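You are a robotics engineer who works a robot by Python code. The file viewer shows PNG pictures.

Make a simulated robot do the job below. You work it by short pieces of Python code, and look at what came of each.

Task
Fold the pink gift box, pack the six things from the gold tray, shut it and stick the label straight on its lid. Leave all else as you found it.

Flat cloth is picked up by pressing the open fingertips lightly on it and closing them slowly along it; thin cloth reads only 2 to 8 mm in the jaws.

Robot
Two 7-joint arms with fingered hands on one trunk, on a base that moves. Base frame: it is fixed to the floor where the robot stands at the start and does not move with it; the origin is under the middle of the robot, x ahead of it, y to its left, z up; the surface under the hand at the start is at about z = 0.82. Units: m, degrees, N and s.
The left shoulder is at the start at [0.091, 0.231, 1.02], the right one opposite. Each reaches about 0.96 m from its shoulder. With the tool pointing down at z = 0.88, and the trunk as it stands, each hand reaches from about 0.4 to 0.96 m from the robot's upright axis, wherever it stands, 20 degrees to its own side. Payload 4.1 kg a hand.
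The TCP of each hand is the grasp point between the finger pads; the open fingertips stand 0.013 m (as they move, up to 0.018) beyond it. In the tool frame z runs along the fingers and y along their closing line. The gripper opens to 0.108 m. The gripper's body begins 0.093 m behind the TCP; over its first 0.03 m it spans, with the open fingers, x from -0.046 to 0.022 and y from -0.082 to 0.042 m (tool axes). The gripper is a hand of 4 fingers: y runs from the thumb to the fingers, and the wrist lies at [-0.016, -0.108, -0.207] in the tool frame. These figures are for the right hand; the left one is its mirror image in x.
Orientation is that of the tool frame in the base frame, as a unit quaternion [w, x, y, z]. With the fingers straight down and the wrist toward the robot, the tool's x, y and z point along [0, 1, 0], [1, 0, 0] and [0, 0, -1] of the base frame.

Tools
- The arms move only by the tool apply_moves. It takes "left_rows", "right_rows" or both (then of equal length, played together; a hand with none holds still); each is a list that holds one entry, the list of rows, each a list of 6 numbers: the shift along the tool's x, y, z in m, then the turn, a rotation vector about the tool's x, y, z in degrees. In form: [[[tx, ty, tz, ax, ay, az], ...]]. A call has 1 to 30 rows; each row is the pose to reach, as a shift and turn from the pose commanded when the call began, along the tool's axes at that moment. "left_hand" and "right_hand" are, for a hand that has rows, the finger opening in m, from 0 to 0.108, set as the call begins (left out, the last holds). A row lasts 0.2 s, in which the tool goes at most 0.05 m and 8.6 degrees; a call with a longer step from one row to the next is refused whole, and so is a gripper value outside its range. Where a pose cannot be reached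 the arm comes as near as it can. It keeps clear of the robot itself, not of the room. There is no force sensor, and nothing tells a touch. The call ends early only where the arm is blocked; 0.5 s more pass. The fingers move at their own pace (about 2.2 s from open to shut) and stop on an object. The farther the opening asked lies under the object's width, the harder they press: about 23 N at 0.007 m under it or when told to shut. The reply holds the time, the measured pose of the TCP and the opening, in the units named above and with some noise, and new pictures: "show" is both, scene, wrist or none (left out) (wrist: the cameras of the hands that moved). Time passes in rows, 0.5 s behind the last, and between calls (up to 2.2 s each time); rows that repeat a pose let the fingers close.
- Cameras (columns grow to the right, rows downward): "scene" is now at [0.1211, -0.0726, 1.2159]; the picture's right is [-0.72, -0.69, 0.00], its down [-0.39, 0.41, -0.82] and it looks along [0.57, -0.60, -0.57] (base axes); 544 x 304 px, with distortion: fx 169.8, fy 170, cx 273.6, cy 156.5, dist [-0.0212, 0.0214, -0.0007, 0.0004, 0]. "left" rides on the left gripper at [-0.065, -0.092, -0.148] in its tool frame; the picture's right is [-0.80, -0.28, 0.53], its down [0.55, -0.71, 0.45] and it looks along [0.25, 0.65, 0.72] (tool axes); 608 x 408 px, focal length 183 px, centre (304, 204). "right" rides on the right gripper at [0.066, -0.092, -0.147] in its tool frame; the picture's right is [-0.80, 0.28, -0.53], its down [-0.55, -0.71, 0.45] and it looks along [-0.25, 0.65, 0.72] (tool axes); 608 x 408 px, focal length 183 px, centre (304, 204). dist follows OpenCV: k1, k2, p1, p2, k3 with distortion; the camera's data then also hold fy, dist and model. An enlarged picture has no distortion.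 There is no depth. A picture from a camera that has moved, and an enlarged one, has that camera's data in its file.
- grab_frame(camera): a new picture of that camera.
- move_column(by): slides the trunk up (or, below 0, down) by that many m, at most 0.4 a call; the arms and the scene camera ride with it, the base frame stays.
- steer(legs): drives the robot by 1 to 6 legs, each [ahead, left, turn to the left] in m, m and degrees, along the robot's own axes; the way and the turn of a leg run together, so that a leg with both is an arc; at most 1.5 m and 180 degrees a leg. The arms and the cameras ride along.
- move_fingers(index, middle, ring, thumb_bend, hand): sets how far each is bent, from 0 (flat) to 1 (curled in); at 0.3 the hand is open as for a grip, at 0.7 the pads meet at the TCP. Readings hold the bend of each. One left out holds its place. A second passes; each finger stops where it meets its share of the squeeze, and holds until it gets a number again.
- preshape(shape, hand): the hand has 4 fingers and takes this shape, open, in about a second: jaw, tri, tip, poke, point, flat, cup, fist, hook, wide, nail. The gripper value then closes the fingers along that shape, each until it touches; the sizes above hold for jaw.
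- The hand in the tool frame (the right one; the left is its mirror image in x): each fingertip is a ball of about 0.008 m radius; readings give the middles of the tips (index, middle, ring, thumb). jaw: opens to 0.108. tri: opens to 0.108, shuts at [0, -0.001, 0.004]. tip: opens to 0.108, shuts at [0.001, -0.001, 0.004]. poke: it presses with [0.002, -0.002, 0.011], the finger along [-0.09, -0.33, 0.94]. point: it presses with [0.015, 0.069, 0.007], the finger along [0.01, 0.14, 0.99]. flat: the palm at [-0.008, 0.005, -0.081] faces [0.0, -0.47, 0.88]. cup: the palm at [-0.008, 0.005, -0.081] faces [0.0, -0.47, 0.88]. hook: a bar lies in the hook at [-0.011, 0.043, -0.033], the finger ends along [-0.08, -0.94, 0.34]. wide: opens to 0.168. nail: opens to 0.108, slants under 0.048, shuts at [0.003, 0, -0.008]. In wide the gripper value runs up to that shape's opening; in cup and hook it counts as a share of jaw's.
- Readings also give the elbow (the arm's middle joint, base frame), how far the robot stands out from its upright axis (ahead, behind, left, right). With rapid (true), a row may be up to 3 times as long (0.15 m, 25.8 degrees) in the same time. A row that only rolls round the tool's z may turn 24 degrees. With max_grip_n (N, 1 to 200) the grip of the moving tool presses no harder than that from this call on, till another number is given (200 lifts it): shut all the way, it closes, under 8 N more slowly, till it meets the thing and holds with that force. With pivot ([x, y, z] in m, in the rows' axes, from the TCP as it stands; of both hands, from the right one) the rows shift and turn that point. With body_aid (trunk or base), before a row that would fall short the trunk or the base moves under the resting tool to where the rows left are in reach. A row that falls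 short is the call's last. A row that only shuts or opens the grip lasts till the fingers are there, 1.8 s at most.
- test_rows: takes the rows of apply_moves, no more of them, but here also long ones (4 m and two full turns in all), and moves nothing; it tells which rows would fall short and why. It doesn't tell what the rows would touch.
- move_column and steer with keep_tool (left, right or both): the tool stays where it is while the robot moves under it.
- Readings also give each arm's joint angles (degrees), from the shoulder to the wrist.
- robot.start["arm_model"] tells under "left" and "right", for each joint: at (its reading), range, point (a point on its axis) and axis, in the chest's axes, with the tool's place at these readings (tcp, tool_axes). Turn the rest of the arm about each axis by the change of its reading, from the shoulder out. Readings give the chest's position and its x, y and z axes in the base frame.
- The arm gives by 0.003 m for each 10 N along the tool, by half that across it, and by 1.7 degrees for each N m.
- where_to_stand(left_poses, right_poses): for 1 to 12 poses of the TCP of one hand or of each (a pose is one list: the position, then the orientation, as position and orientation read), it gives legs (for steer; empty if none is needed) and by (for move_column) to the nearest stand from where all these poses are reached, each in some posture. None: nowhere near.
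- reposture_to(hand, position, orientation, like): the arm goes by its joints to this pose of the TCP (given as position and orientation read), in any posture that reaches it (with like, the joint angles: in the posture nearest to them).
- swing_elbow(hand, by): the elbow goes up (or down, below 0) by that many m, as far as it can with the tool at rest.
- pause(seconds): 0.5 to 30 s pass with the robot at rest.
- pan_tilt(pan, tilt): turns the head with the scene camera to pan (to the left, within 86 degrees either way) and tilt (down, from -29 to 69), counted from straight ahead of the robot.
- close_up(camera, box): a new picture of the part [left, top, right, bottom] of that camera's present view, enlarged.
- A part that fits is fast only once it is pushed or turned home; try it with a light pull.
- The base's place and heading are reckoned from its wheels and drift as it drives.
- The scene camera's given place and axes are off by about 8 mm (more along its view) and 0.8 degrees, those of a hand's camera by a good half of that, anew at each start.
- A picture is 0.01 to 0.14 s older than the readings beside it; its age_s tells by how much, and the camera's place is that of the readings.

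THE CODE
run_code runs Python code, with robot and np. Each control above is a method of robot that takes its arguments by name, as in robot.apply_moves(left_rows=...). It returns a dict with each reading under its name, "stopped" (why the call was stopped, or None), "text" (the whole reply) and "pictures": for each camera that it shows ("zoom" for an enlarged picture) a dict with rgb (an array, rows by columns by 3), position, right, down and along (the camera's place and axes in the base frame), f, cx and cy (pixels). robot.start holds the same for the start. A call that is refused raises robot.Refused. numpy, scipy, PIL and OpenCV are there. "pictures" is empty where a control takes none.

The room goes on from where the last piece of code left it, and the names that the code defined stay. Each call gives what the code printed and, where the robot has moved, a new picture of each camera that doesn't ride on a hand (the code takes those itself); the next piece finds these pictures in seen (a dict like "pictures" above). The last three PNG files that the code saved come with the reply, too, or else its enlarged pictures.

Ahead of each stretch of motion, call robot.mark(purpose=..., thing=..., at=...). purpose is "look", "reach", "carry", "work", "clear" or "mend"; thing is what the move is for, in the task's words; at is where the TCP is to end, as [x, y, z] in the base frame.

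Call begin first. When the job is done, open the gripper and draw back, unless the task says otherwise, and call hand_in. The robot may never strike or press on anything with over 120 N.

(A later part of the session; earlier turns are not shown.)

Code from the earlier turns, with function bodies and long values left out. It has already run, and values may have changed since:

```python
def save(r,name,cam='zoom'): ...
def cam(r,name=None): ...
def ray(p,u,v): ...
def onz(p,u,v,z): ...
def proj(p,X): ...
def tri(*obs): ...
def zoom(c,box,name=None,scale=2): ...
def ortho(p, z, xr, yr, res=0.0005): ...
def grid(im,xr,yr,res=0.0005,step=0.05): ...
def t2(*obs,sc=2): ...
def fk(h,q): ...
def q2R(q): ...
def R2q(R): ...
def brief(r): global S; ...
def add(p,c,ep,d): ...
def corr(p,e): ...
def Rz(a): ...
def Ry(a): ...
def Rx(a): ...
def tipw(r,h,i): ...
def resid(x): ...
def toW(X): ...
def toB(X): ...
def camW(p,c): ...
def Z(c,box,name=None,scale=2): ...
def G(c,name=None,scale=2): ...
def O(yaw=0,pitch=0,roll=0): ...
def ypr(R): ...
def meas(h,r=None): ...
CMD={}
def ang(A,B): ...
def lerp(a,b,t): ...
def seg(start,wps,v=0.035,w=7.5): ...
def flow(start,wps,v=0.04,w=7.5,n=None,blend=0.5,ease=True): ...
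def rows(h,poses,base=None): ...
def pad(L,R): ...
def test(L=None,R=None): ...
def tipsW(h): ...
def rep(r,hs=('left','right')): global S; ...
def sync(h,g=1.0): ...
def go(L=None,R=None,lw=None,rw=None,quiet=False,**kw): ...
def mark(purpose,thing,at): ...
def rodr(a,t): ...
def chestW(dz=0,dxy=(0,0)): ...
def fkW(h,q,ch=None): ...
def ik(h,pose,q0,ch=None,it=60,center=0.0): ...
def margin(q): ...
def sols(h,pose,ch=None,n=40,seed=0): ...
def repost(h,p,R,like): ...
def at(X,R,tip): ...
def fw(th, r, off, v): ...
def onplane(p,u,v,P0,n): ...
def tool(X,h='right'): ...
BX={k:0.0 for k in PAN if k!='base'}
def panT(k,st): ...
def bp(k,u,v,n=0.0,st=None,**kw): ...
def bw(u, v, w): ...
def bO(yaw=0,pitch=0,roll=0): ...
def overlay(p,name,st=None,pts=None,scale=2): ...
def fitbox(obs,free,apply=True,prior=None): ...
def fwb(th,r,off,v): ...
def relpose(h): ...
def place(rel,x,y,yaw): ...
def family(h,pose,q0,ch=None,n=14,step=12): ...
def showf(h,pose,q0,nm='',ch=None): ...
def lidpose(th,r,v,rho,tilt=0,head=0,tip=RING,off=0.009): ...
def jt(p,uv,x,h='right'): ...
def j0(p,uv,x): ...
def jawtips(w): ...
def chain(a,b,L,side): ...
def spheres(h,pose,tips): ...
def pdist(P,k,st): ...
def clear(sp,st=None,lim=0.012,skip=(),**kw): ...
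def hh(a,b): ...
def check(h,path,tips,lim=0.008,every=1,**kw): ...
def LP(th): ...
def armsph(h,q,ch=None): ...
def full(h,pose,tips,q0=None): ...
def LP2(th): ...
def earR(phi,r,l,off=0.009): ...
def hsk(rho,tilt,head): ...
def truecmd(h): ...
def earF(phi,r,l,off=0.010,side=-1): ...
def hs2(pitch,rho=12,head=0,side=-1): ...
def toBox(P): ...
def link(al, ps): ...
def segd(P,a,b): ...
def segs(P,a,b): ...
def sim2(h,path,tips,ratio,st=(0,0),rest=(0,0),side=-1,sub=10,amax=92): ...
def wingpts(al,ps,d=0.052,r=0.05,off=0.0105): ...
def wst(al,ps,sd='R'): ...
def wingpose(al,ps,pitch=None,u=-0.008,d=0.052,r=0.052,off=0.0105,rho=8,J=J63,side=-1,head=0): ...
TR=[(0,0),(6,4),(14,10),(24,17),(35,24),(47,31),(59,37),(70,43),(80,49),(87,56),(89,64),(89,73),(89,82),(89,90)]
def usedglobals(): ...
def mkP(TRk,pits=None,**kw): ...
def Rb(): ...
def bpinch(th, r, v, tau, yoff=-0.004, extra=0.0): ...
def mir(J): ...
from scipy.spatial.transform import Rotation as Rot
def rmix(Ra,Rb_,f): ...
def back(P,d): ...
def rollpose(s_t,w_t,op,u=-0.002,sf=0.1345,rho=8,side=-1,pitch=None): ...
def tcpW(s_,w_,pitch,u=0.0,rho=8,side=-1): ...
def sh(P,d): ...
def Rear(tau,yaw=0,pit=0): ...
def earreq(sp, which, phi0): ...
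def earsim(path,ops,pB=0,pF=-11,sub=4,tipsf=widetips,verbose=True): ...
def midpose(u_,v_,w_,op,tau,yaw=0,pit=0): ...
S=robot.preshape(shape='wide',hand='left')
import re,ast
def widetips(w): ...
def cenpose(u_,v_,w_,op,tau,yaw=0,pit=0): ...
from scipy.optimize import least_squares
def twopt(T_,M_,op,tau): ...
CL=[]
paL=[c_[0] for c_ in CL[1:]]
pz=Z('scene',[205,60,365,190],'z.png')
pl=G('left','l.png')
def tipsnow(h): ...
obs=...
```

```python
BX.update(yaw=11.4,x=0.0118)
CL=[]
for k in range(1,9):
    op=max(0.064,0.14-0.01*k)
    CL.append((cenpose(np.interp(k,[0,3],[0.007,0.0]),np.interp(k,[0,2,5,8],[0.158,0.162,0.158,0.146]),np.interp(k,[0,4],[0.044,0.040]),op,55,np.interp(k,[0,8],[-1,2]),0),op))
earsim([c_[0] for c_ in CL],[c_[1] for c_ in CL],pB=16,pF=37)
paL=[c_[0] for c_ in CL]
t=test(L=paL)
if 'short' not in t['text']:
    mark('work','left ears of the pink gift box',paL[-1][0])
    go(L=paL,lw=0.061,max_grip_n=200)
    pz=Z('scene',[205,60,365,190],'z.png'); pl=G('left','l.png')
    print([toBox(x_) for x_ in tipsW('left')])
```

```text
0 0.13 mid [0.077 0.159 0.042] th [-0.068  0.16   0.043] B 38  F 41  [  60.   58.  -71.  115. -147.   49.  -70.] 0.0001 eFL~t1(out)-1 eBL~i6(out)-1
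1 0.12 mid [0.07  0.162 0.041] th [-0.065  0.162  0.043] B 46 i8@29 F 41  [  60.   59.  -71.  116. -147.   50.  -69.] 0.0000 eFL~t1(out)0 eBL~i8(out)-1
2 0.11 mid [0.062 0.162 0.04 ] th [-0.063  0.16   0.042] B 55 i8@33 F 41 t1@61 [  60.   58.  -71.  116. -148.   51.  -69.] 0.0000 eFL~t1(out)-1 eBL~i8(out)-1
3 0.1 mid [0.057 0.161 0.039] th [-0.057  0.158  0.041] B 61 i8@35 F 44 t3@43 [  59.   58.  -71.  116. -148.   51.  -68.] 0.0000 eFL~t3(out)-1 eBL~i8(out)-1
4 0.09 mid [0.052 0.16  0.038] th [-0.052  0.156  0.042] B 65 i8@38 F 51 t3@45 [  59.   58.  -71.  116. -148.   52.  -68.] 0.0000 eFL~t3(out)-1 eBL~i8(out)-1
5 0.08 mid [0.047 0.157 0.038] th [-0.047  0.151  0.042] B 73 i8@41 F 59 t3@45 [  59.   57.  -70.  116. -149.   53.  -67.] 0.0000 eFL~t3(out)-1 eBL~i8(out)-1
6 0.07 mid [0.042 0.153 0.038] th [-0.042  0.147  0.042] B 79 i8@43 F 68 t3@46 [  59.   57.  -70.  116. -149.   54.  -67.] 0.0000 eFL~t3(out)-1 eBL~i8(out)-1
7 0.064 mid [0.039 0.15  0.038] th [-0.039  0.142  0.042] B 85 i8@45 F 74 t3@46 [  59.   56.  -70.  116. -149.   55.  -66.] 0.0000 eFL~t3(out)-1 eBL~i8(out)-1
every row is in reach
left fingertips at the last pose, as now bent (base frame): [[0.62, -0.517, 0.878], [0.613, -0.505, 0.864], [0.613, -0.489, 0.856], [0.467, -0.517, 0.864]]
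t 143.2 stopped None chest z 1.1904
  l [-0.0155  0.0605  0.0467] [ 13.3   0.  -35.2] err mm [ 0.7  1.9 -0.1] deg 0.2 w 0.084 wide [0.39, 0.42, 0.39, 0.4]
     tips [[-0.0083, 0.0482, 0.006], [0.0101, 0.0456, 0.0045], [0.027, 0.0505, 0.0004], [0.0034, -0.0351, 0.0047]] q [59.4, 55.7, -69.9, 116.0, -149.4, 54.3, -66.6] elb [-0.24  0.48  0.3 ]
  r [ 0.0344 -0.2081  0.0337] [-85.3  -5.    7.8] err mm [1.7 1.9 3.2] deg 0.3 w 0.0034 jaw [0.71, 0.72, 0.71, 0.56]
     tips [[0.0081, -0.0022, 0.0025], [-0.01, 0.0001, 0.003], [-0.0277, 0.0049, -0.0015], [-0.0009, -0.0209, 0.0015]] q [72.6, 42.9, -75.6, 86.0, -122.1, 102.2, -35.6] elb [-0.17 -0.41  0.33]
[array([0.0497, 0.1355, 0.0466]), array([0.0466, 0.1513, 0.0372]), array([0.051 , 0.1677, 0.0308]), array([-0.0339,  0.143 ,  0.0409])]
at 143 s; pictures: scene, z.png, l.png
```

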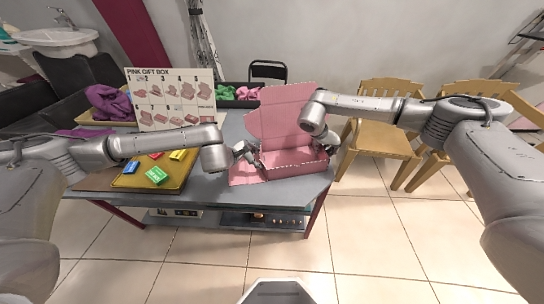

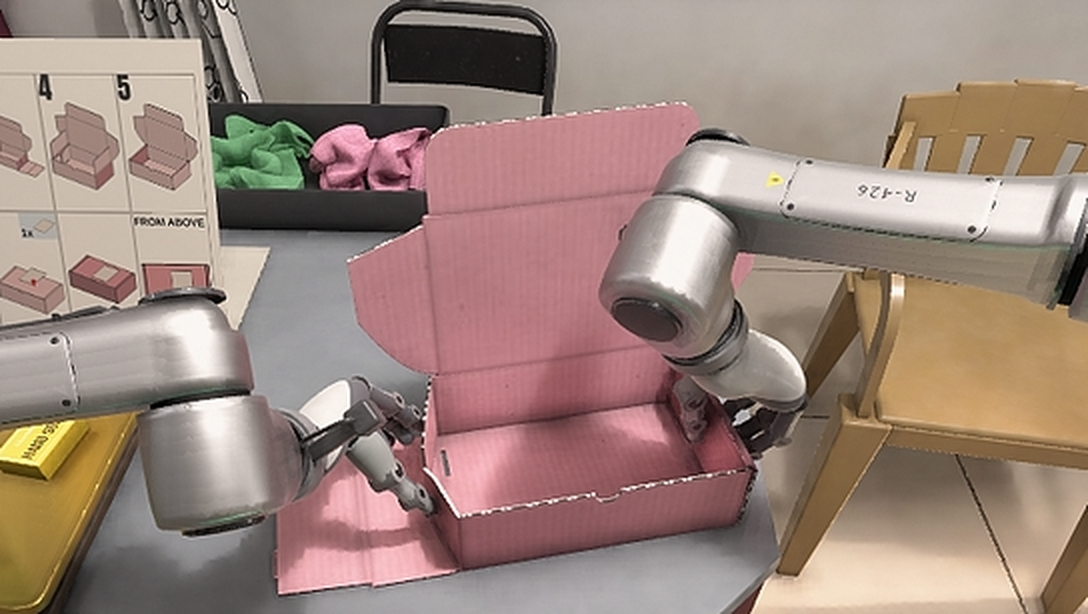

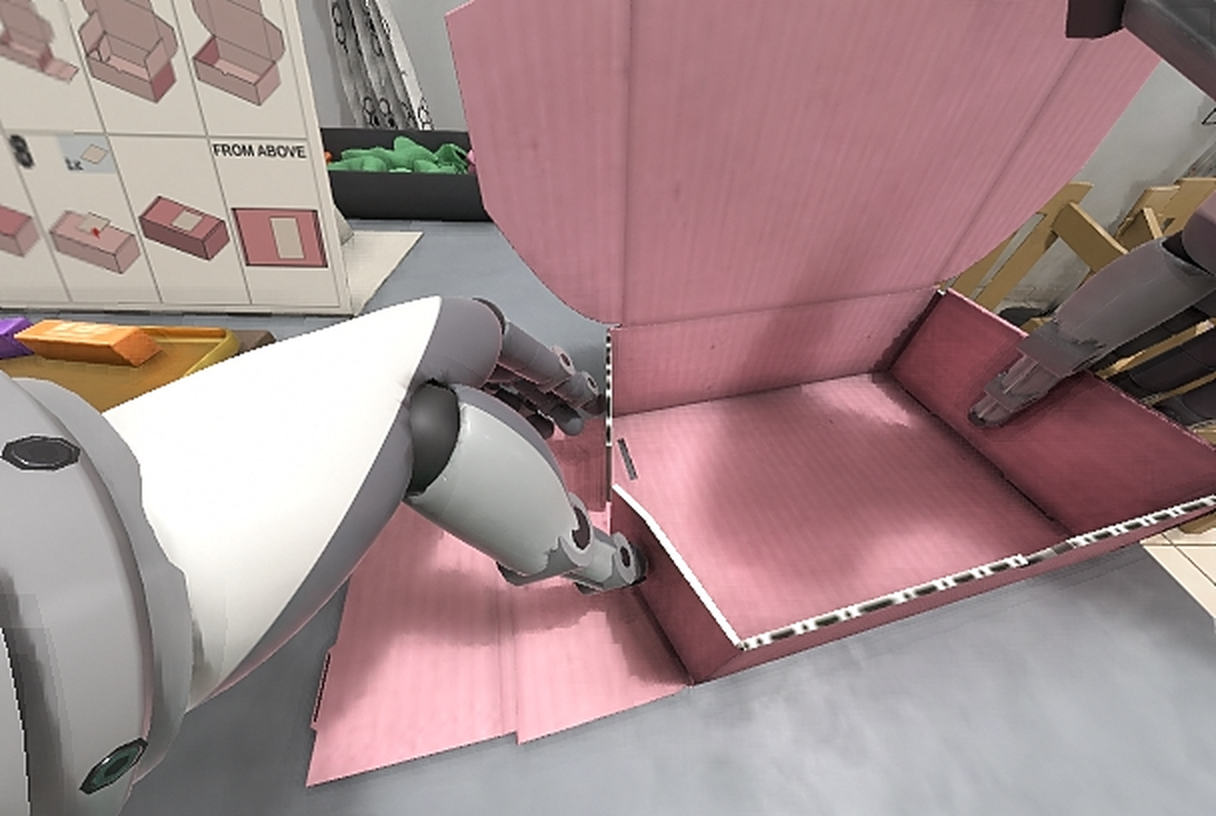

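```python
JN=tipsnow('left'); print(JN)
BX.update(eBL=78,eFL=78)
obs=[(pl,'base',0.0795,-0.124,876,371),(pl,'B',0.153,-0.121,939,289),(pl,'F',-0.1525,0.121,742,647),(pl,'B',0.153,0.121,609,328),(pl,'base',-0.0795,0.124,692,685),(pl,'sL',-0.0805,0.198,519,744),(pl,'iL',-0.0736,0.2755,307,786),(pl,'eBL',0.147,0.171,608,447),(pl,'eFL',-0.147,0.171,652,522),(pl,'eFL',-0.135,0.196,614,487),
 (pz,'iL',-0.0736,0.2755,279,595),(pz,'F',-0.1525,0.121,459,518),(pz,'F',-0.1525,-0.121,754,467),(pz,'lid',0.308,0.113,422,215),(pz,'B',0.153,0.121,430,376),(pz,'base',-0.0795,0.124,460,570),(pz,'base',-0.0795,-0.124,739,523)]
r_fit=fitbox(obs,['F','B','lid','eBL','eFL','x','y','yaw'],apply=True)
print([np.round(toBox(CMD['left'][0]+CMD['left'][1]@j_),4) for j_ in JN])
def jpose(u_,v_,w_,J,tau,yaw=0,pit=0): return at(bw(u_,v_,w_),Rear(tau,yaw,pit),(J[0]+J[3])/2)
path=[jpose(0.0,v_,0.044,JN,55,yw_) for v_,yw_ in ((0.135,3),(0.122,5),(0.11,6),(0.10,6),(0.093,6),(0.088,6))]
earsim(path,[0.07]*len(path),pB=78,pF=78,tipsf=lambda w:JN)
```

```text
[[-0.0068  0.0483  0.0057]
 [ 0.0103  0.0454  0.0035]
 [ 0.0279  0.0506 -0.0003]
 [ 0.0034 -0.0353  0.0046]]
{'F': np.float64(88.8), 'B': np.float64(94.8), 'lid': np.float64(-17.4), 'eBL': np.float64(74.7), 'eFL': np.float64(74.7), 'x': np.float64(0.0124), 'y': np.float64(-0.0793), 'yaw': np.float64(12.0)} res mm [ 4.8  4.8  0.6  7.7  2.5  1.5  1.5 14.6  1.9  1.1  3.3  1.7  1.6  3.4  9.4  1.1  4. ]
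[array([0.0493, 0.1332, 0.046 ]), array([0.046 , 0.1484, 0.038 ]), array([0.0508, 0.1652, 0.031 ]), array([-0.0345,  0.1402,  0.041 ])]
0 0.07 mid [0.038 0.148 0.038] th [-0.042  0.137  0.041] B 86  F 80  [  59.   55.  -69.  118. -151.   58.  -64.] 0.0000 eFL~t3(out)-1 eBL~i8(out)-1
1 0.07 mid [0.038 0.136 0.038] th [-0.042  0.123  0.041] B 106 i8@34 F 101 t3@38 [  59.   52.  -69.  118. -152.   62.  -62.] 0.0000 eFL~t3(out)-1 eBL~i8(out)-1
2 0.07 mid [0.038 0.125 0.038] th [-0.042  0.11   0.041] B 124 i8@35 F 119 t3@40 [  59.   50.  -68.  117. -153.   64.  -61.] 0.0003 eFL~t3(out)-1 eBL~i8(out)-1
3 0.07 mid [0.038 0.115 0.038] th [-0.042  0.1    0.041] B 136 i8@40 F 131 t3@44 [  60.   48.  -69.  116. -153.   65.  -61.] 0.0001 eFL~t3(out)-1 eBL~i8(out)-1
4 0.07 mid [0.038 0.108 0.038] th [-0.042  0.093  0.041] B 142 i8@44 F 137 t3@47 [  60.   47.  -69.  116. -153.   66.  -61.] 0.0001 eFL~t3(out)-1 eBL~i8(out)-1
5 0.07 mid [0.038 0.103 0.038] th [-0.042  0.088  0.041] B 146 i8@47 F 141 t2@42 [  60.   47.  -69.  115. -153.   66.  -61.] 0.0000 eFL~t2(out)-1 eBL~i8(out)-1
at 143 s; pictures: scene
```

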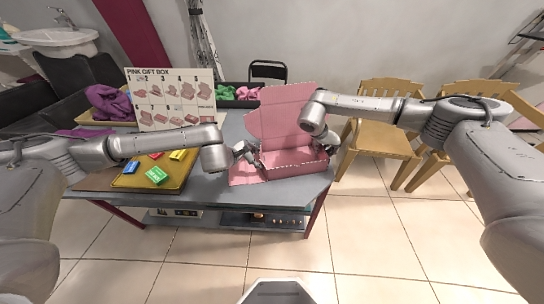

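```python
BX.update(B=86,lid=-2)
obs2=[o_ for o_ in obs if o_[1]!='eBL']+[(pz,'eBL',0.135,0.196,421,441)]
r_fit=fitbox(obs2,['F','B','lid','eBL','eFL','x','y','yaw'],apply=True)
overlay(pl,'l.png'); overlay(pz,'z.png')
print([np.round(toBox(CMD['left'][0]+CMD['left'][1]@j_),4) for j_ in JN])
path=[jpose(0.0,v_,0.044,JN,55,yw_) for v_,yw_ in ((0.135,3),(0.122,5),(0.11,6),(0.10,6),(0.093,6),(0.088,6))]
earsim(path,[0.07]*len(path),pB=78,pF=78,tipsf=lambda w:JN)
```

```text
{'F': np.float64(90.0), 'B': np.float64(83.4), 'lid': np.float64(0.2), 'eBL': np.float64(75.7), 'eFL': np.float64(74.3), 'x': np.float64(0.0105), 'y': np.float64(-0.0807), 'yaw': np.float64(11.4)} res mm [7.3 4.2 0.6 0.9 1.8 1.7 1.7 2.2 0.8 2.4 1.1 2.  0.8 0.9 1.7 1.3 3.2]
[array([0.0498, 0.1348, 0.046 ]), array([0.0464, 0.1499, 0.038 ]), array([0.051 , 0.1668, 0.031 ]), array([-0.034 ,  0.1408,  0.041 ])]
0 0.07 mid [0.038 0.148 0.038] th [-0.042  0.137  0.041] B 87  F 80  [  59.   55.  -69.  118. -151.   57.  -65.] 0.0000 eFL~t3(out)-1 eBL~i8(out)-1
1 0.07 mid [0.038 0.136 0.038] th [-0.042  0.123  0.041] B 102 i8@42 F 102 t3@38 [  59.   52.  -69.  118. -152.   61.  -63.] 0.0000 eFL~t3(out)-1 eBL~i8(out)-1
2 0.07 mid [0.038 0.125 0.038] th [-0.042  0.11   0.041] B 117 i8@44 F 120 t3@39 [  59.   50.  -69.  117. -153.   64.  -62.] 0.0003 eFL~t3(out)-1 eBL~i8(out)-1
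3 0.07 mid [0.038 0.115 0.038] th [-0.042  0.1    0.041] B 128 i8@47 F 132 t3@43 [  60.   49.  -69.  116. -153.   65.  -62.] 0.0001 eFL~t3(out)-1 eBL~i8(out)-1
4 0.07 mid [0.038 0.108 0.038] th [-0.042  0.093  0.041] B 134 i8@51 F 138 t3@47 [  60.   47.  -69.  116. -153.   65.  -62.] 0.0001 eFL~t3(out)-1 eBL~i8(out)-1
5 0.07 mid [0.038 0.103 0.038] th [-0.042  0.088  0.041] B 138 i8@54 F 143 t2@41 [  60.   47.  -69.  115. -153.   65.  -62.] 0.0000 eFL~t2(out)-1 eBL~i8(out)-1
at 143 s; pictures: l.png, z.png
```

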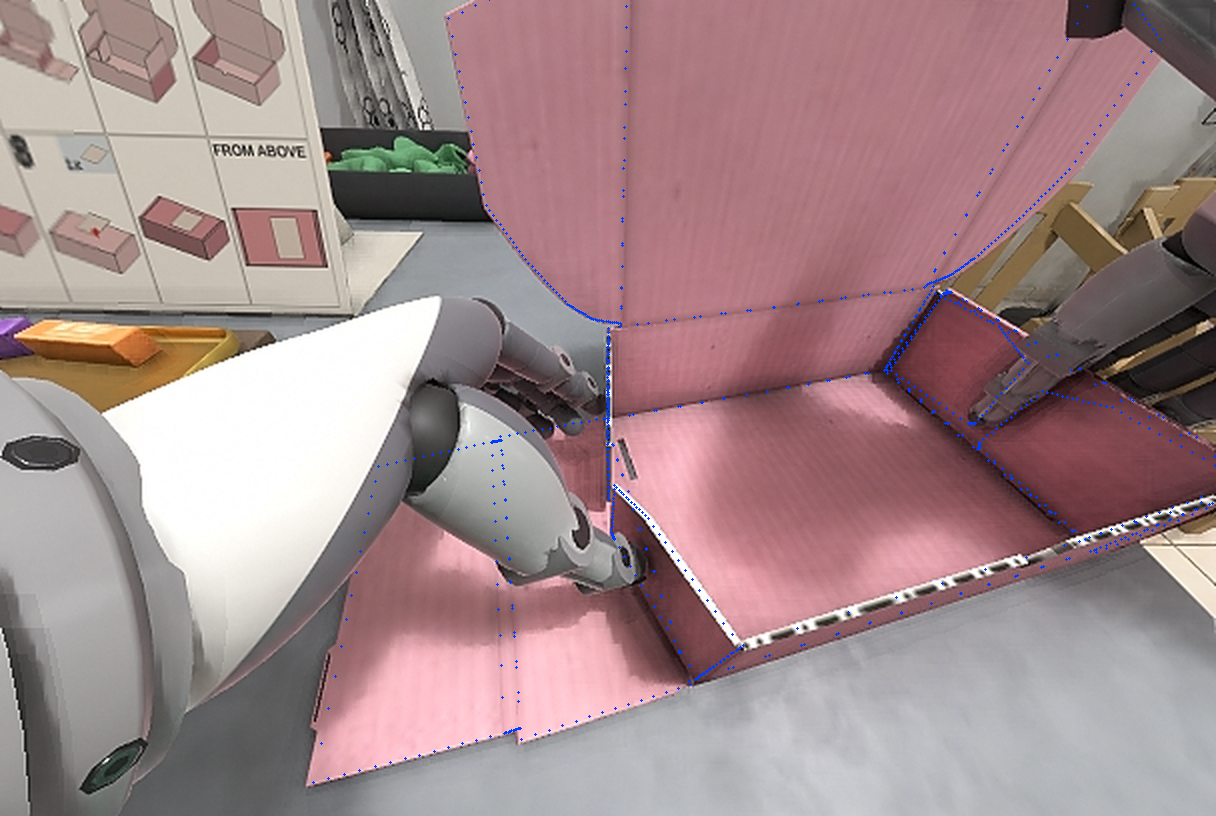

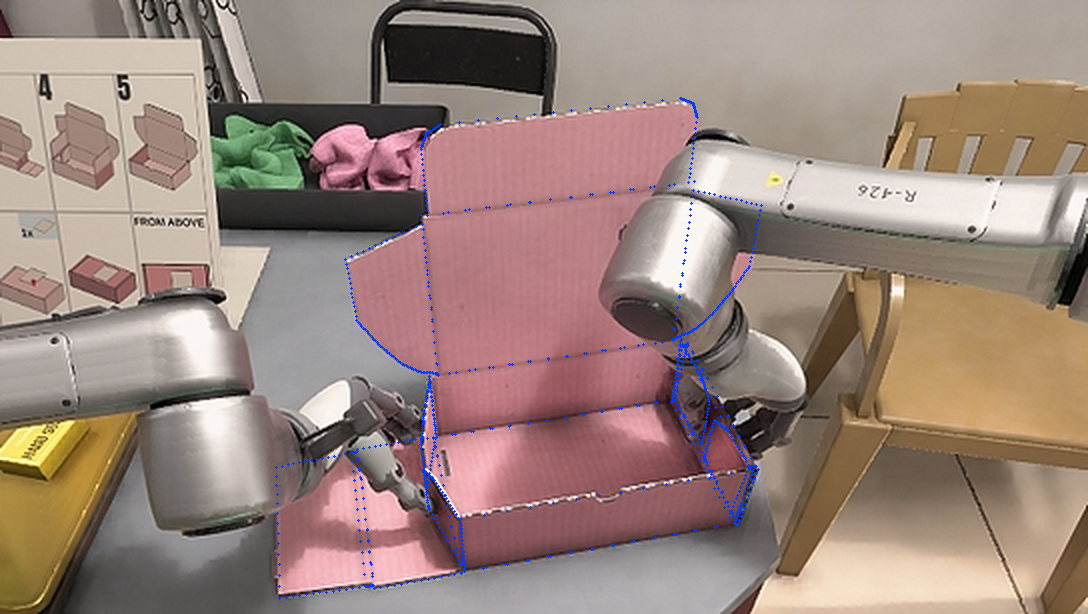

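```python
path=[jpose(u_,v_,0.044,JN,ta_,yw_) for u_,v_,ta_,yw_ in ((0.005,0.132,54,3),(0.003,0.121,53,4),(0.002,0.111,52,4),(0.002,0.102,51,4),(0.002,0.096,50,4),(0.002,0.093,50,4))]
earsim(path,[0.07]*len(path),pB=78,pF=78,tipsf=lambda w:JN)
t=test(L=path)
if 'short' not in t['text']:
    mark('work','left ears of the pink gift box',path[-1][0])
    go(L=path)
    pz=Z('scene',[205,60,365,190],'z.png'); pl=G('left','l.png')
    print([toBox(x_) for x_ in tipsW('left')])
```

```text
0 0.07 mid [0.043 0.145 0.038] th [-0.037  0.134  0.041] B 91  F 85  [  59.   55.  -69.  117. -151.   56.  -65.] 0.0000 eFL~t3(out)-1 eBL~i8(out)-1
1 0.07 mid [0.041 0.134 0.038] th [-0.039  0.122  0.041] B 106 i8@40 F 101 t3@41 [  58.   53.  -69.  117. -152.   58.  -63.] 0.0000 eFL~t3(out)-1 eBL~i8(out)-1
2 0.07 mid [0.04  0.124 0.038] th [-0.04   0.112  0.041] B 118 i8@42 F 116 t3@40 [  58.   52.  -68.  117. -153.   58.  -62.] 0.0001 eFL~t3(out)-1 eBL~i8(out)-1
3 0.07 mid [0.04  0.115 0.038] th [-0.04   0.103  0.041] B 128 i8@45 F 127 t3@43 [  58.   51.  -68.  116. -154.   58.  -62.] 0.0001 eFL~t3(out)-1 eBL~i8(out)-1
4 0.07 mid [0.04  0.109 0.038] th [-0.04   0.097  0.041] B 134 i8@48 F 133 t3@46 [  57.   50.  -68.  116. -155.   57.  -61.] 0.0001 eFL~t3(out)-1 eBL~i8(out)-1
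5 0.07 mid [0.04  0.106 0.038] th [-0.04   0.094  0.041] B 137 i8@50 F 135 t3@48 [  57.   50.  -68.  116. -155.   58.  -61.] 0.0000 eFL~t3(out)-1 eBL~i8(out)-1
every row is in reach
left fingertips at the last pose, as now bent (base frame): [[0.586, -0.571, 0.867], [0.581, -0.556, 0.857], [0.584, -0.54, 0.849], [0.502, -0.57, 0.861]]
t 144.9 stopped None chest z 1.1924
  l [-0.012   0.014   0.0452] [ 15.5   0.1 -39.8] err mm [ 1.3  0.5 -1.7] deg 0.3 w 0.0569 wide [0.49, 0.48, 0.48, 0.49]
     tips [[-0.0077, 0.036, 0.004], [0.0097, 0.0378, 0.0043], [0.0263, 0.0397, 0.0005], [0.0032, -0.0352, 0.0034]] q [57.5, 49.2, -68.1, 115.2, -155.5, 57.6, -60.4] elb [-0.23  0.45  0.27]
  r [ 0.0342 -0.208   0.0337] [-85.3  -5.    7.8] err mm [1.6 2.  3.2] deg 0.3 w 0.0034 jaw [0.71, 0.72, 0.71, 0.57]
     tips [[0.0086, -0.0021, 0.0026], [-0.01, 0.0001, 0.003], [-0.0277, 0.0049, -0.0015], [-0.0009, -0.0209, 0.0015]] q [72.4, 42.8, -75.6, 85.9, -122.2, 102.0, -35.6] elb [-0.17 -0.41  0.33]
[array([0.0331, 0.0915, 0.0471]), array([0.0339, 0.1048, 0.0357]), array([0.0347, 0.1201, 0.028 ]), array([-0.0386,  0.0951,  0.0405])]
at 145 s; pictures: scene, z.png, l.png
```

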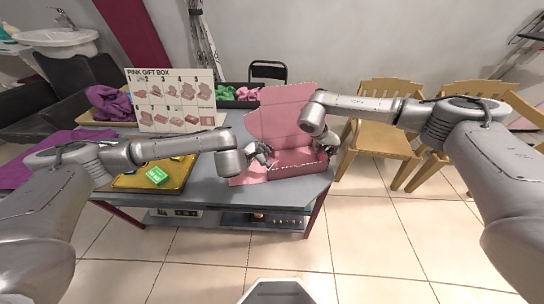

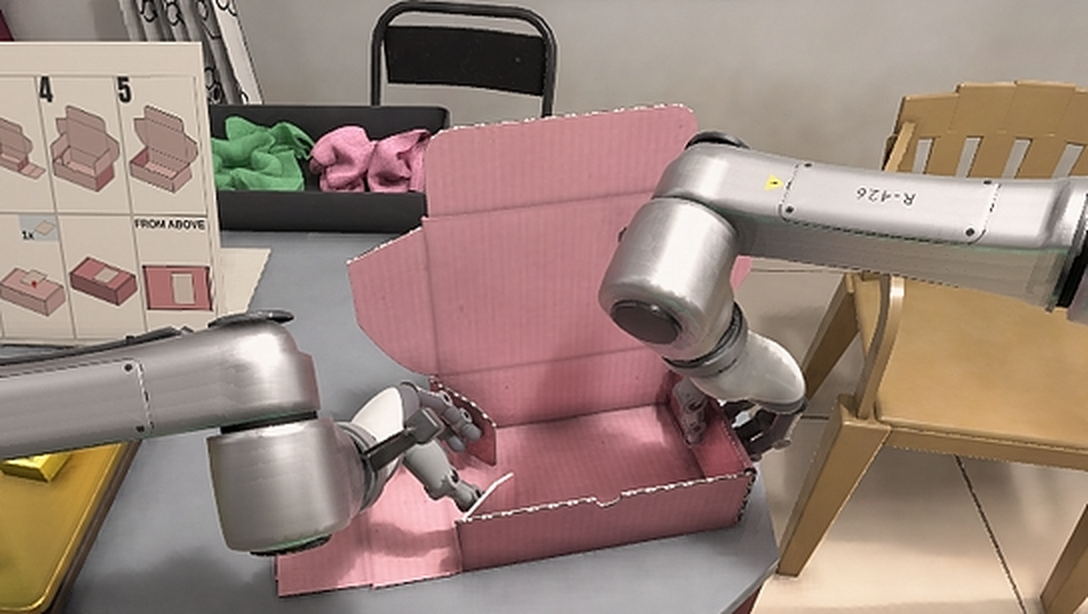

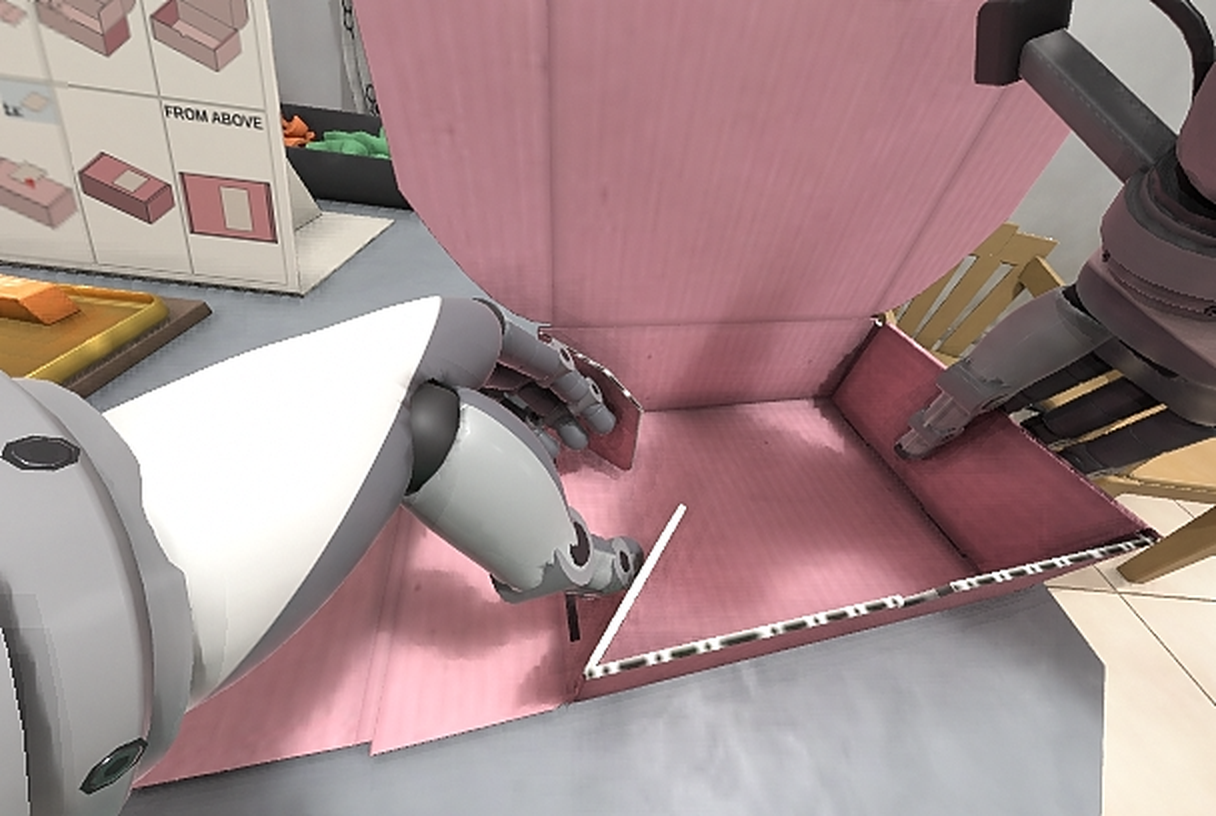

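```python
BX.update(eBL=130,eFL=130)
obs=[(pl,'B',0.153,-0.121,878,318),(pl,'F',-0.1525,0.121,588,672),(pl,'F',-0.1525,-0.121,1156,537),(pl,'B',0.153,0.121,540,328),(pl,'base',-0.0795,0.124,569,705),(pl,'sL',-0.0805,0.198,372,755),(pl,'eBL',0.135,0.196,641,407),(pl,'eBL',0.085,0.196,631,467),(pl,'eFL',-0.135,0.196,683,506),
 (pz,'iL',-0.0736,0.2755,279,595),(pz,'F',-0.1525,0.121,458,521),(pz,'F',-0.1525,-0.121,754,469),(pz,'lid',0.308,0.113,422,217),(pz,'B',0.153,0.121,430,378),(pz,'base',-0.0795,0.124,462,571),(pz,'base',-0.0795,-0.124,739,523),(pz,'eFL',-0.135,0.196,512,475),(pz,'eBL',0.135,0.196,494,427)]
r_fit=fitbox(obs,['F','B','lid','eBL','eFL','x','y','yaw'],apply=True)
JN=np.array(S['left_fingertips'])
path=[sh(CMD['left'],Rb()@np.array([du_,-d_,0])) for du_,d_ in ((0,0),(0.001,0.004),(0.002,0.008),(0.002,0.012))]
earsim(path,[0.07]*len(path),pB=110,pF=110,tipsf=lambda w:JN)
```

```text
{'F': np.float64(89.2), 'B': np.float64(84.4), 'lid': np.float64(-1.3), 'eBL': np.float64(130.1), 'eFL': np.float64(135.2), 'x': np.float64(0.0109), 'y': np.float64(-0.0809), 'yaw': np.float64(11.2)} res mm [0.6 1.1 1.5 0.6 2.2 1.7 1.2 1.9 0.8 2.6 1.6 2.7 0.4 0.4 1.9 2.3 1.3 2.1]
0 0.07 mid [0.032 0.105 0.037] th [-0.041  0.095  0.042] B 128  F 135  [  57.   49.  -68.  116. -155.   58.  -60.] 0.0000 eFL~t3(out)-1 eBL~i8(out)-1
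1 0.07 mid [0.033 0.101 0.037] th [-0.04   0.091  0.042] B 131 i8@62 F 137 t3@50 [  58.   49.  -68.  115. -155.   58.  -60.] 0.0000 eFL~t3(out)-1 eBL~i8(out)-1
2 0.07 mid [0.034 0.097 0.037] th [-0.039  0.087  0.042] B 135 i8@63 F 139 t3@54 [  58.   48.  -68.  115. -155.   58.  -61.] 0.0000 eFL~t3(out)-1 eBL~i8(out)-1
3 0.07 mid [0.034 0.093 0.037] th [-0.039  0.083  0.042] B 137 i8@66 F 143 t2@46 [  58.   48.  -68.  114. -155.   58.  -60.] 0.0000 eFL~t2(out)-1 eBL~i8(out)-1
at 145 s; pictures: none, as the robot has not moved
```

```python
path=[sh(CMD['left'],Rb()@np.array([du_,-d_,0.001])) for du_,d_ in ((0.0015,0.004),(0.003,0.008))]
mark('work','left ears of the pink gift box (creases held)',path[-1][0])
go(L=path)
S=robot.pause(seconds=7); rep(S)
pl=G('left','l.png')
```

```text
t 145.8 stopped None chest z 1.1924
  l [-0.0077  0.0076  0.0489] [ 15.5   0.1 -39.8] err mm [1.1 1.3 1. ] deg 0.3 w 0.0583 wide [0.49, 0.48, 0.48, 0.48]
     tips [[-0.0077, 0.036, 0.004], [0.0097, 0.0378, 0.0043], [0.0263, 0.0397, 0.0005], [0.0035, -0.0374, 0.0032]] q [58.1, 48.1, -68.1, 114.1, -155.1, 57.8, -60.7] elb [-0.23  0.44  0.27]
  r [ 0.0342 -0.2081  0.0338] [-85.3  -5.    7.8] err mm [1.5 1.9 3.3] deg 0.3 w 0.0027 jaw [0.71, 0.72, 0.71, 0.57]
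     tips [[0.0086, -0.0021, 0.0026], [-0.01, 0.0001, 0.003], [-0.0277, 0.0049, -0.0015], [-0.0009, -0.0209, 0.0015]] q [72.4, 42.8, -75.6, 85.9, -122.2, 102.0, -35.6] elb [-0.17 -0.41  0.33]
t 152.8 stopped None chest z 1.1924
  l [-0.0083  0.0065  0.0474] [ 15.5   0.1 -39.8] err mm [ 0.6  0.2 -0.5] deg 0.3 w 0.0582 wide [0.49, 0.48, 0.48, 0.48]
     tips [[-0.0095, 0.0374, 0.0045], [0.0097, 0.0378, 0.0043], [0.0263, 0.0397, 0.0005], [0.0035, -0.0374, 0.0032]] q [58.1, 48.0, -68.1, 114.1, -155.3, 57.9, -60.6] elb [-0.23  0.44  0.27]
  r [ 0.0344 -0.2078  0.0335] [-85.2  -5.    7.7] err mm [1.7 2.2 3. ] deg 0.5 w 0.0043 jaw [0.72, 0.72, 0.71, 0.56]
     tips [[0.007, -0.0011, 0.0024], [-0.01, 0.0001, 0.003], [-0.0277, 0.0049, -0.0015], [-0.0011, -0.0208, 0.0015]] q [72.4, 42.8, -75.7, 85.9, -122.2, 102.0, -35.6] elb [-0.17 -0.41  0.33]
at 153 s; pictures: scene, l.png
```

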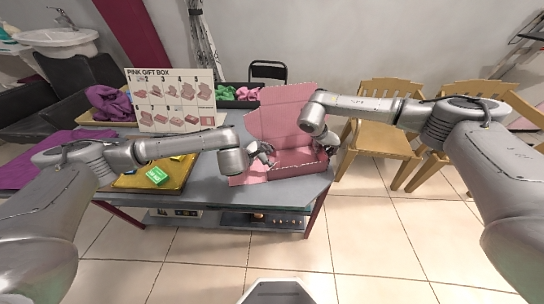

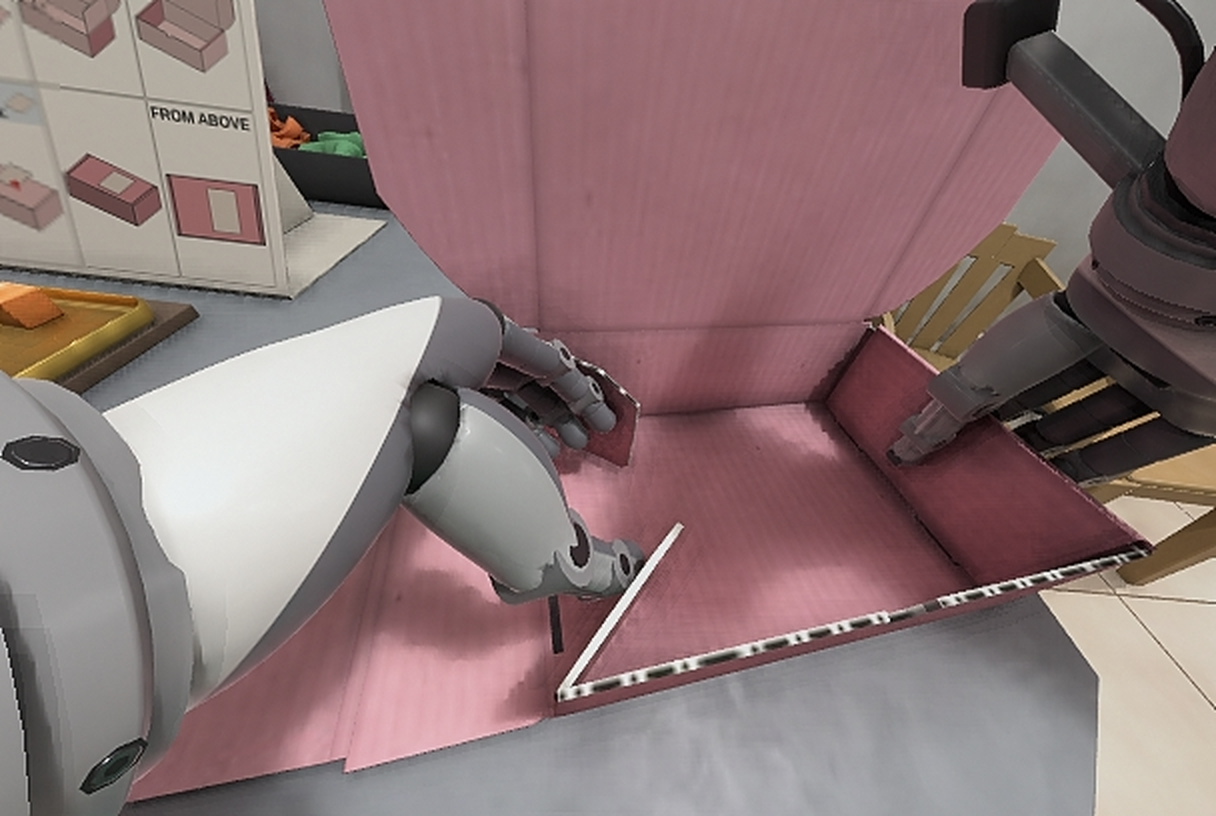

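```python
def thumbpose(s_,w_,op,pitch,u=-0.002,rho=4,side=1):
    J=jawtips(op); J=mir(J) if side>0 else J
    return at(bw(u,side*s_,w_),hs2(pitch,rho,0,side),J[3])
J12=mir(jawtips(0.012))
cL=CMD['left']; qL=np.array(S['left_joint angles'])
ST0=thumbpose(0.300,0.056,0.012,-60); ST1=thumbpose(0.250,0.052,0.012,-61)
w1=sh(cL,Rb()@np.array([0,0.05,0.012]))
w2=(bw(0.0,0.235,0.125),rmix(cL[1],ST0[1],0.45))
w3=(thumbpose(0.315,0.10,0.012,-58)[0],rmix(cL[1],ST0[1],0.9))
pa=flow(cL,[w1,w2,w3,ST0],v=0.03,w=7.5)
print(len(pa))
BX.update(eBL=80,eFL=80)
q=qL.copy()
for i,P in enumerate(pa+[ST1]):
    w_=max(0.012,0.06-0.01*max(0,i-3)) 
    sp,q,err=full('left',P,mir(jawtips(w_)),q); print(i,round(w_,3),np.round(toBox(P[0]),3),np.round(q),round(err,4),clear(sp,lim=0.015),'maxu %.3f'%max(s_[1][0]+s_[2] for s_ in sp),'maxv(low) %.3f'%max([s_[1][1]+s_[2] for s_ in sp if s_[1][2]-s_[2]<0.045]+[0]))
t=test(L=pa+[ST1])
for a_,p_ in TR: print(a_,p_,np.round(wingpts(a_,p_)[0],4))
```

```text
15
0 0.06 [-0.002  0.105  0.052] [  58.   51.  -68.  116. -154.   57.  -61.] 0.0 eFL~t0(out)-3 eBL~m6(out)-9 maxu 0.039 maxv(low) 0.078
1 0.06 [-0.002  0.133  0.059] [  57.   55.  -68.  118. -152.   55.  -61.] 0.0 eFL~t3(out)-8 eBL~i8(in)-5 maxu 0.034 maxv(low) 0.097
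2 0.06 [-0.002  0.157  0.072] [  57.   59.  -66.  119. -146.   55.  -59.] 0.0 eFL~t3(out)13 eBL~i8(out)13 maxu 0.030 maxv(low) 0.112
3 0.06 [-0.002  0.175  0.084] [  58.   62.  -65.  119. -139.   55.  -57.] 0.0  maxu 0.026 maxv(low) 0.000
4 0.05 [-0.001  0.193  0.096] [  58.   65.  -64.  119. -132.   56.  -56.] 0.0  maxu 0.019 maxv(low) 0.000
5 0.04 [-0.001  0.21   0.105] [  58.   67.  -63.  118. -125.   56.  -55.] 0.0  maxu 0.012 maxv(low) 0.000
6 0.03 [-0.001  0.228  0.111] [  58.   70.  -62.  117. -118.   56.  -54.] 0.0  maxu 0.004 maxv(low) 0.000
7 0.02 [-0.     0.245  0.114] [  57.   72.  -62.  115. -112.   56.  -53.] 0.0  maxu -0.004 maxv(low) 0.000
8 0.012 [-0.001  0.262  0.112] [  56.   74.  -61.  114. -106.   56.  -53.] 0.0  maxu -0.012 maxv(low) 0.000
9 0.012 [-0.001  0.279  0.108] [  55.   76.  -61.  112. -101.   55.  -53.] 0.0  maxu -0.019 maxv(low) 0.000
10 0.012 [-0.001  0.296  0.101] [ 53.  77. -61. 109. -95.  55. -53.] 0.0  maxu -0.011 maxv(low) 0.000
11 0.012 [-0.001  0.313  0.095] [ 51.  78. -61. 107. -90.  55. -53.] 0.0  maxu -0.004 maxv(low) 0.000
12 0.012 [-0.001  0.319  0.078] [ 49.  77. -62. 104. -86.  55. -52.] 0.0  maxu 0.004 maxv(low) 0.000
13 0.012 [-0.001  0.313  0.055] [ 48.  75. -63. 102. -85.  55. -50.] 0.0  maxu 0.010 maxv(low) 0.305
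14 0.012 [-0.001  0.309  0.046] [ 48.  74. -63. 101. -85.  55. -49.] 0.0001  maxu 0.013 maxv(low) 0.310
15 0.012 [-0.001  0.259  0.042] [ 50.  68. -64. 101. -89.  55. -42.] 0.0 iL~m7(in)15 maxu 0.022 maxv(low) 0.264
every row is in reach
left fingertips at the last pose, as now bent (base frame): [[0.547, -0.389, 0.828], [0.528, -0.389, 0.826], [0.511, -0.386, 0.826], [0.53, -0.425, 0.892]]
0 0 [ 0.2565 -0.0095]
6 4 [0.2571 0.0083]
14 10 [0.2537 0.0326]
24 17 [0.2432 0.0608]
35 24 [0.2248 0.0874]
47 31 [0.1986 0.1096]
59 37 [0.1685 0.1236]
70 43 [0.1385 0.129 ]
80 49 [0.1107 0.1272]
87 56 [0.0899 0.1205]
89 64 [0.0804 0.1135]
89 73 [0.0753 0.1063]
89 82 [0.0714 0.0985]
89 90 [0.069  0.0911]
at 153 s; pictures: scene
```

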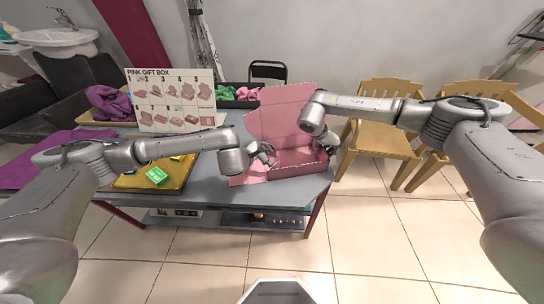

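```python
cL=CMD['left']
w1=(cL[0]+Rb()@np.array([0,0.068,0.022]),rmix(cL[1],ST0[1],0.06))
paL=flow(cL,[w1],v=0.02,w=7.5)
mark('clear','left ears of the pink gift box',paL[-1][0])
go(L=paL)
pz=Z('scene',[205,60,365,190],'z.png'); pl=G('left','l.png')
```

```text
t 154.3 stopped None chest z 1.1924
  l [-0.0225  0.0726  0.07  ] [ 22.2  -5.6 -40.7] err mm [-0.4 -0.4  0.1] deg 0.3 w 0.0597 wide [0.48, 0.48, 0.48, 0.48]
     tips [[-0.0086, 0.0392, 0.004], [0.0097, 0.0378, 0.0043], [0.0263, 0.0397, 0.0005], [0.0047, -0.0379, 0.0031]] q [56.8, 59.0, -66.0, 119.0, -147.6, 54.1, -60.3] elb [-0.26  0.49  0.3 ]
  r [ 0.0348 -0.2087  0.0334] [-85.2  -5.    7.7] err mm [2.1 1.3 2.9] deg 0.5 w 0.0043 jaw [0.72, 0.72, 0.71, 0.56]
     tips [[0.007, -0.0011, 0.0024], [-0.01, 0.0001, 0.003], [-0.0277, 0.0049, -0.0015], [-0.0011, -0.0208, 0.0015]] q [72.4, 42.8, -75.7, 85.8, -122.2, 102.0, -35.6] elb [-0.17 -0.41  0.33]
at 154 s; pictures: scene, z.png, l.png
```

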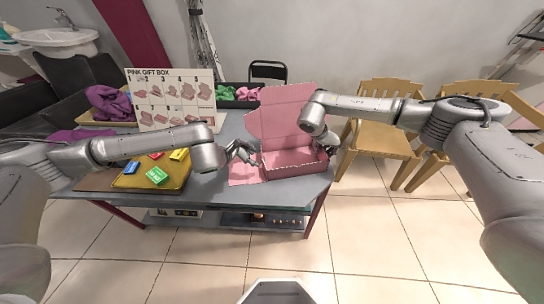

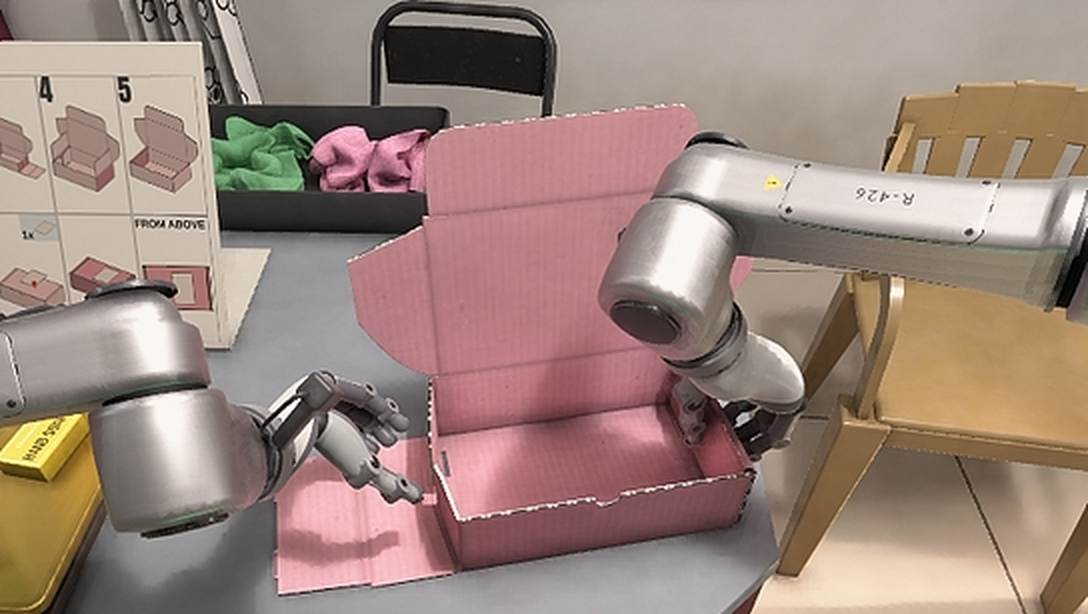

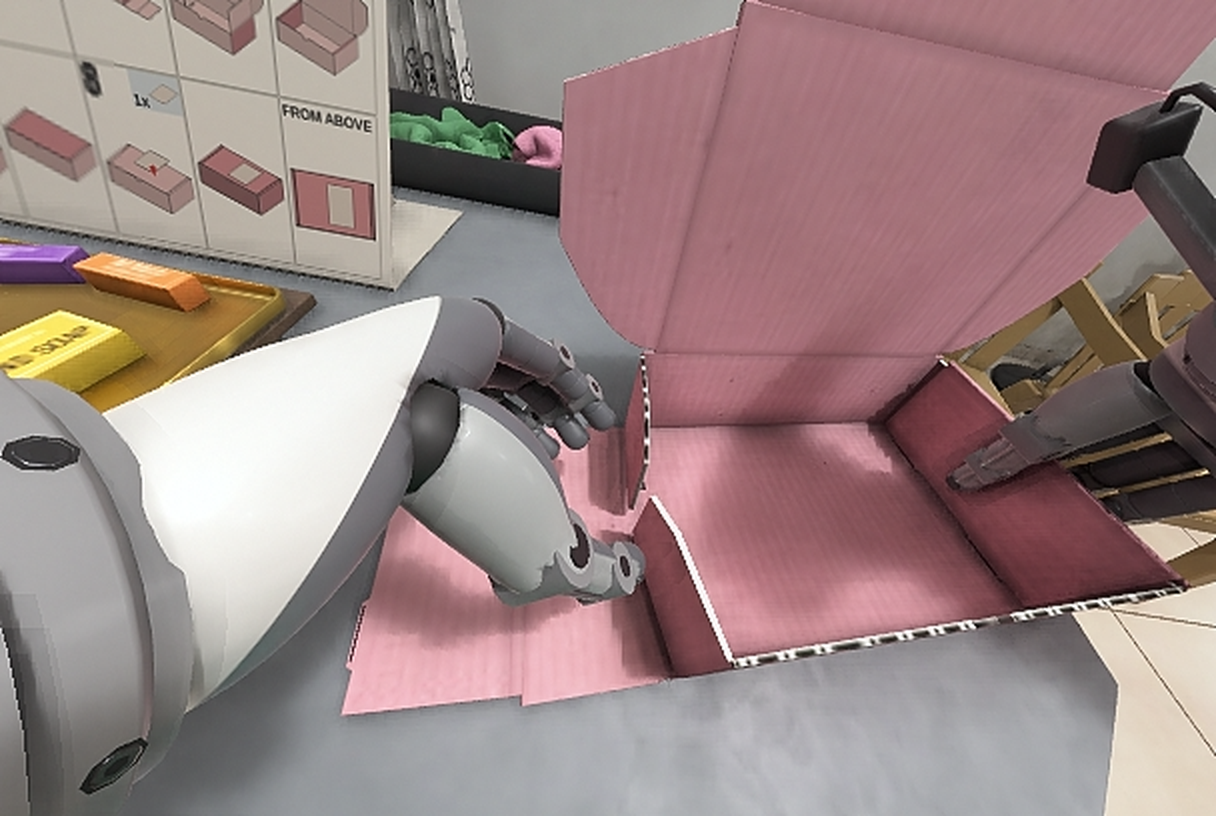

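```python
cL,cR=CMD['left'],CMD['right']
w2=(bw(0.0,0.245,0.125),rmix(cL[1],ST0[1],0.45))
w3=(thumbpose(0.315,0.10,0.012,-58)[0],rmix(cL[1],ST0[1],0.9))
paL=flow(cL,[w2,w3,ST0],v=0.03,w=7.5)
nL=len(paL)
piv=cR[0]+cR[1]@np.array([0,-0.0105,0.003]); axu=Rz(8)@np.array([1.,0,0])
def rotP(P,ang,piv,ax,d=(0,0,0)):
    Q=Rot.from_rotvec(np.radians(ang)*ax).as_matrix(); return (piv+Q@(P[0]-piv)+np.array(d),Q@P[1])
angs=[0]*(nL-6)+[3,8,13,18,22,25,26]
paR=[rotP(cR,a_,piv,axu,(0,0,0.003*min(1,a_/3))) for a_ in angs]
paL=paL+[paL[-1]]
print(nL,[np.round(toBox(P[0])[1:],3).tolist() for P in paL])
t=test(L=paL,R=paR)
if 'short' not in t['text']:
    mark('reach','left side wall of the pink gift box',paL[-1][0])
    go(L=paL,R=paR,lw=0.012)
    pz=Z('scene',[185,60,365,200],'z.png'); pl=G('left','l.png'); pr=G('right','r.png')
```

```text
13 [[0.167, 0.076], [0.184, 0.087], [0.201, 0.097], [0.218, 0.106], [0.235, 0.112], [0.251, 0.114], [0.267, 0.113], [0.283, 0.108], [0.298, 0.102], [0.314, 0.095], [0.319, 0.077], [0.313, 0.055], [0.309, 0.046], [0.309, 0.046]]
every row is in reach
left fingertips at the last pose, as now bent (base frame): [[0.545, -0.338, 0.831], [0.526, -0.339, 0.83], [0.509, -0.335, 0.83], [0.529, -0.376, 0.897]]
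right fingertips at the last pose, as now bent (base frame): [[0.555, -0.794, 0.847], [0.538, -0.792, 0.845], [0.519, -0.797, 0.845], [0.548, -0.777, 0.858]]
t 158.4 stopped None chest z 1.192
  l [-0.0511  0.2239  0.0464] [101.4 -59.8  -4.1] err mm [-0.7  1.5  0.6] deg 0.3 w 0.0108 wide [0.66, 0.65, 0.66, 0.66]
     tips [[-0.0082, 0.014, 0.0042], [0.0106, 0.0137, 0.0046], [0.0281, 0.0139, 0.0004], [0.0001, -0.0139, 0.0034]] q [46.7, 73.7, -62.3, 101.2, -85.7, 54.6, -48.8] elb [-0.34  0.56  0.33]
  r [ 0.0338 -0.2107  0.0293] [-88.9 -30.8   5.7] err mm [ 1.1 -0.9  0.7] deg 0.4 w 0.0032 jaw [0.71, 0.72, 0.71, 0.56]
     tips [[0.007, -0.0011, 0.0024], [-0.0097, -0.0009, 0.003], [-0.0277, 0.0049, -0.0015], [-0.0009, -0.022, 0.0019]] q [62.8, 52.5, -64.9, 85.9, -109.0, 84.4, -45.2] elb [-0.22 -0.48  0.31]
at 158 s; pictures: scene, z.png, l.png, r.png
```

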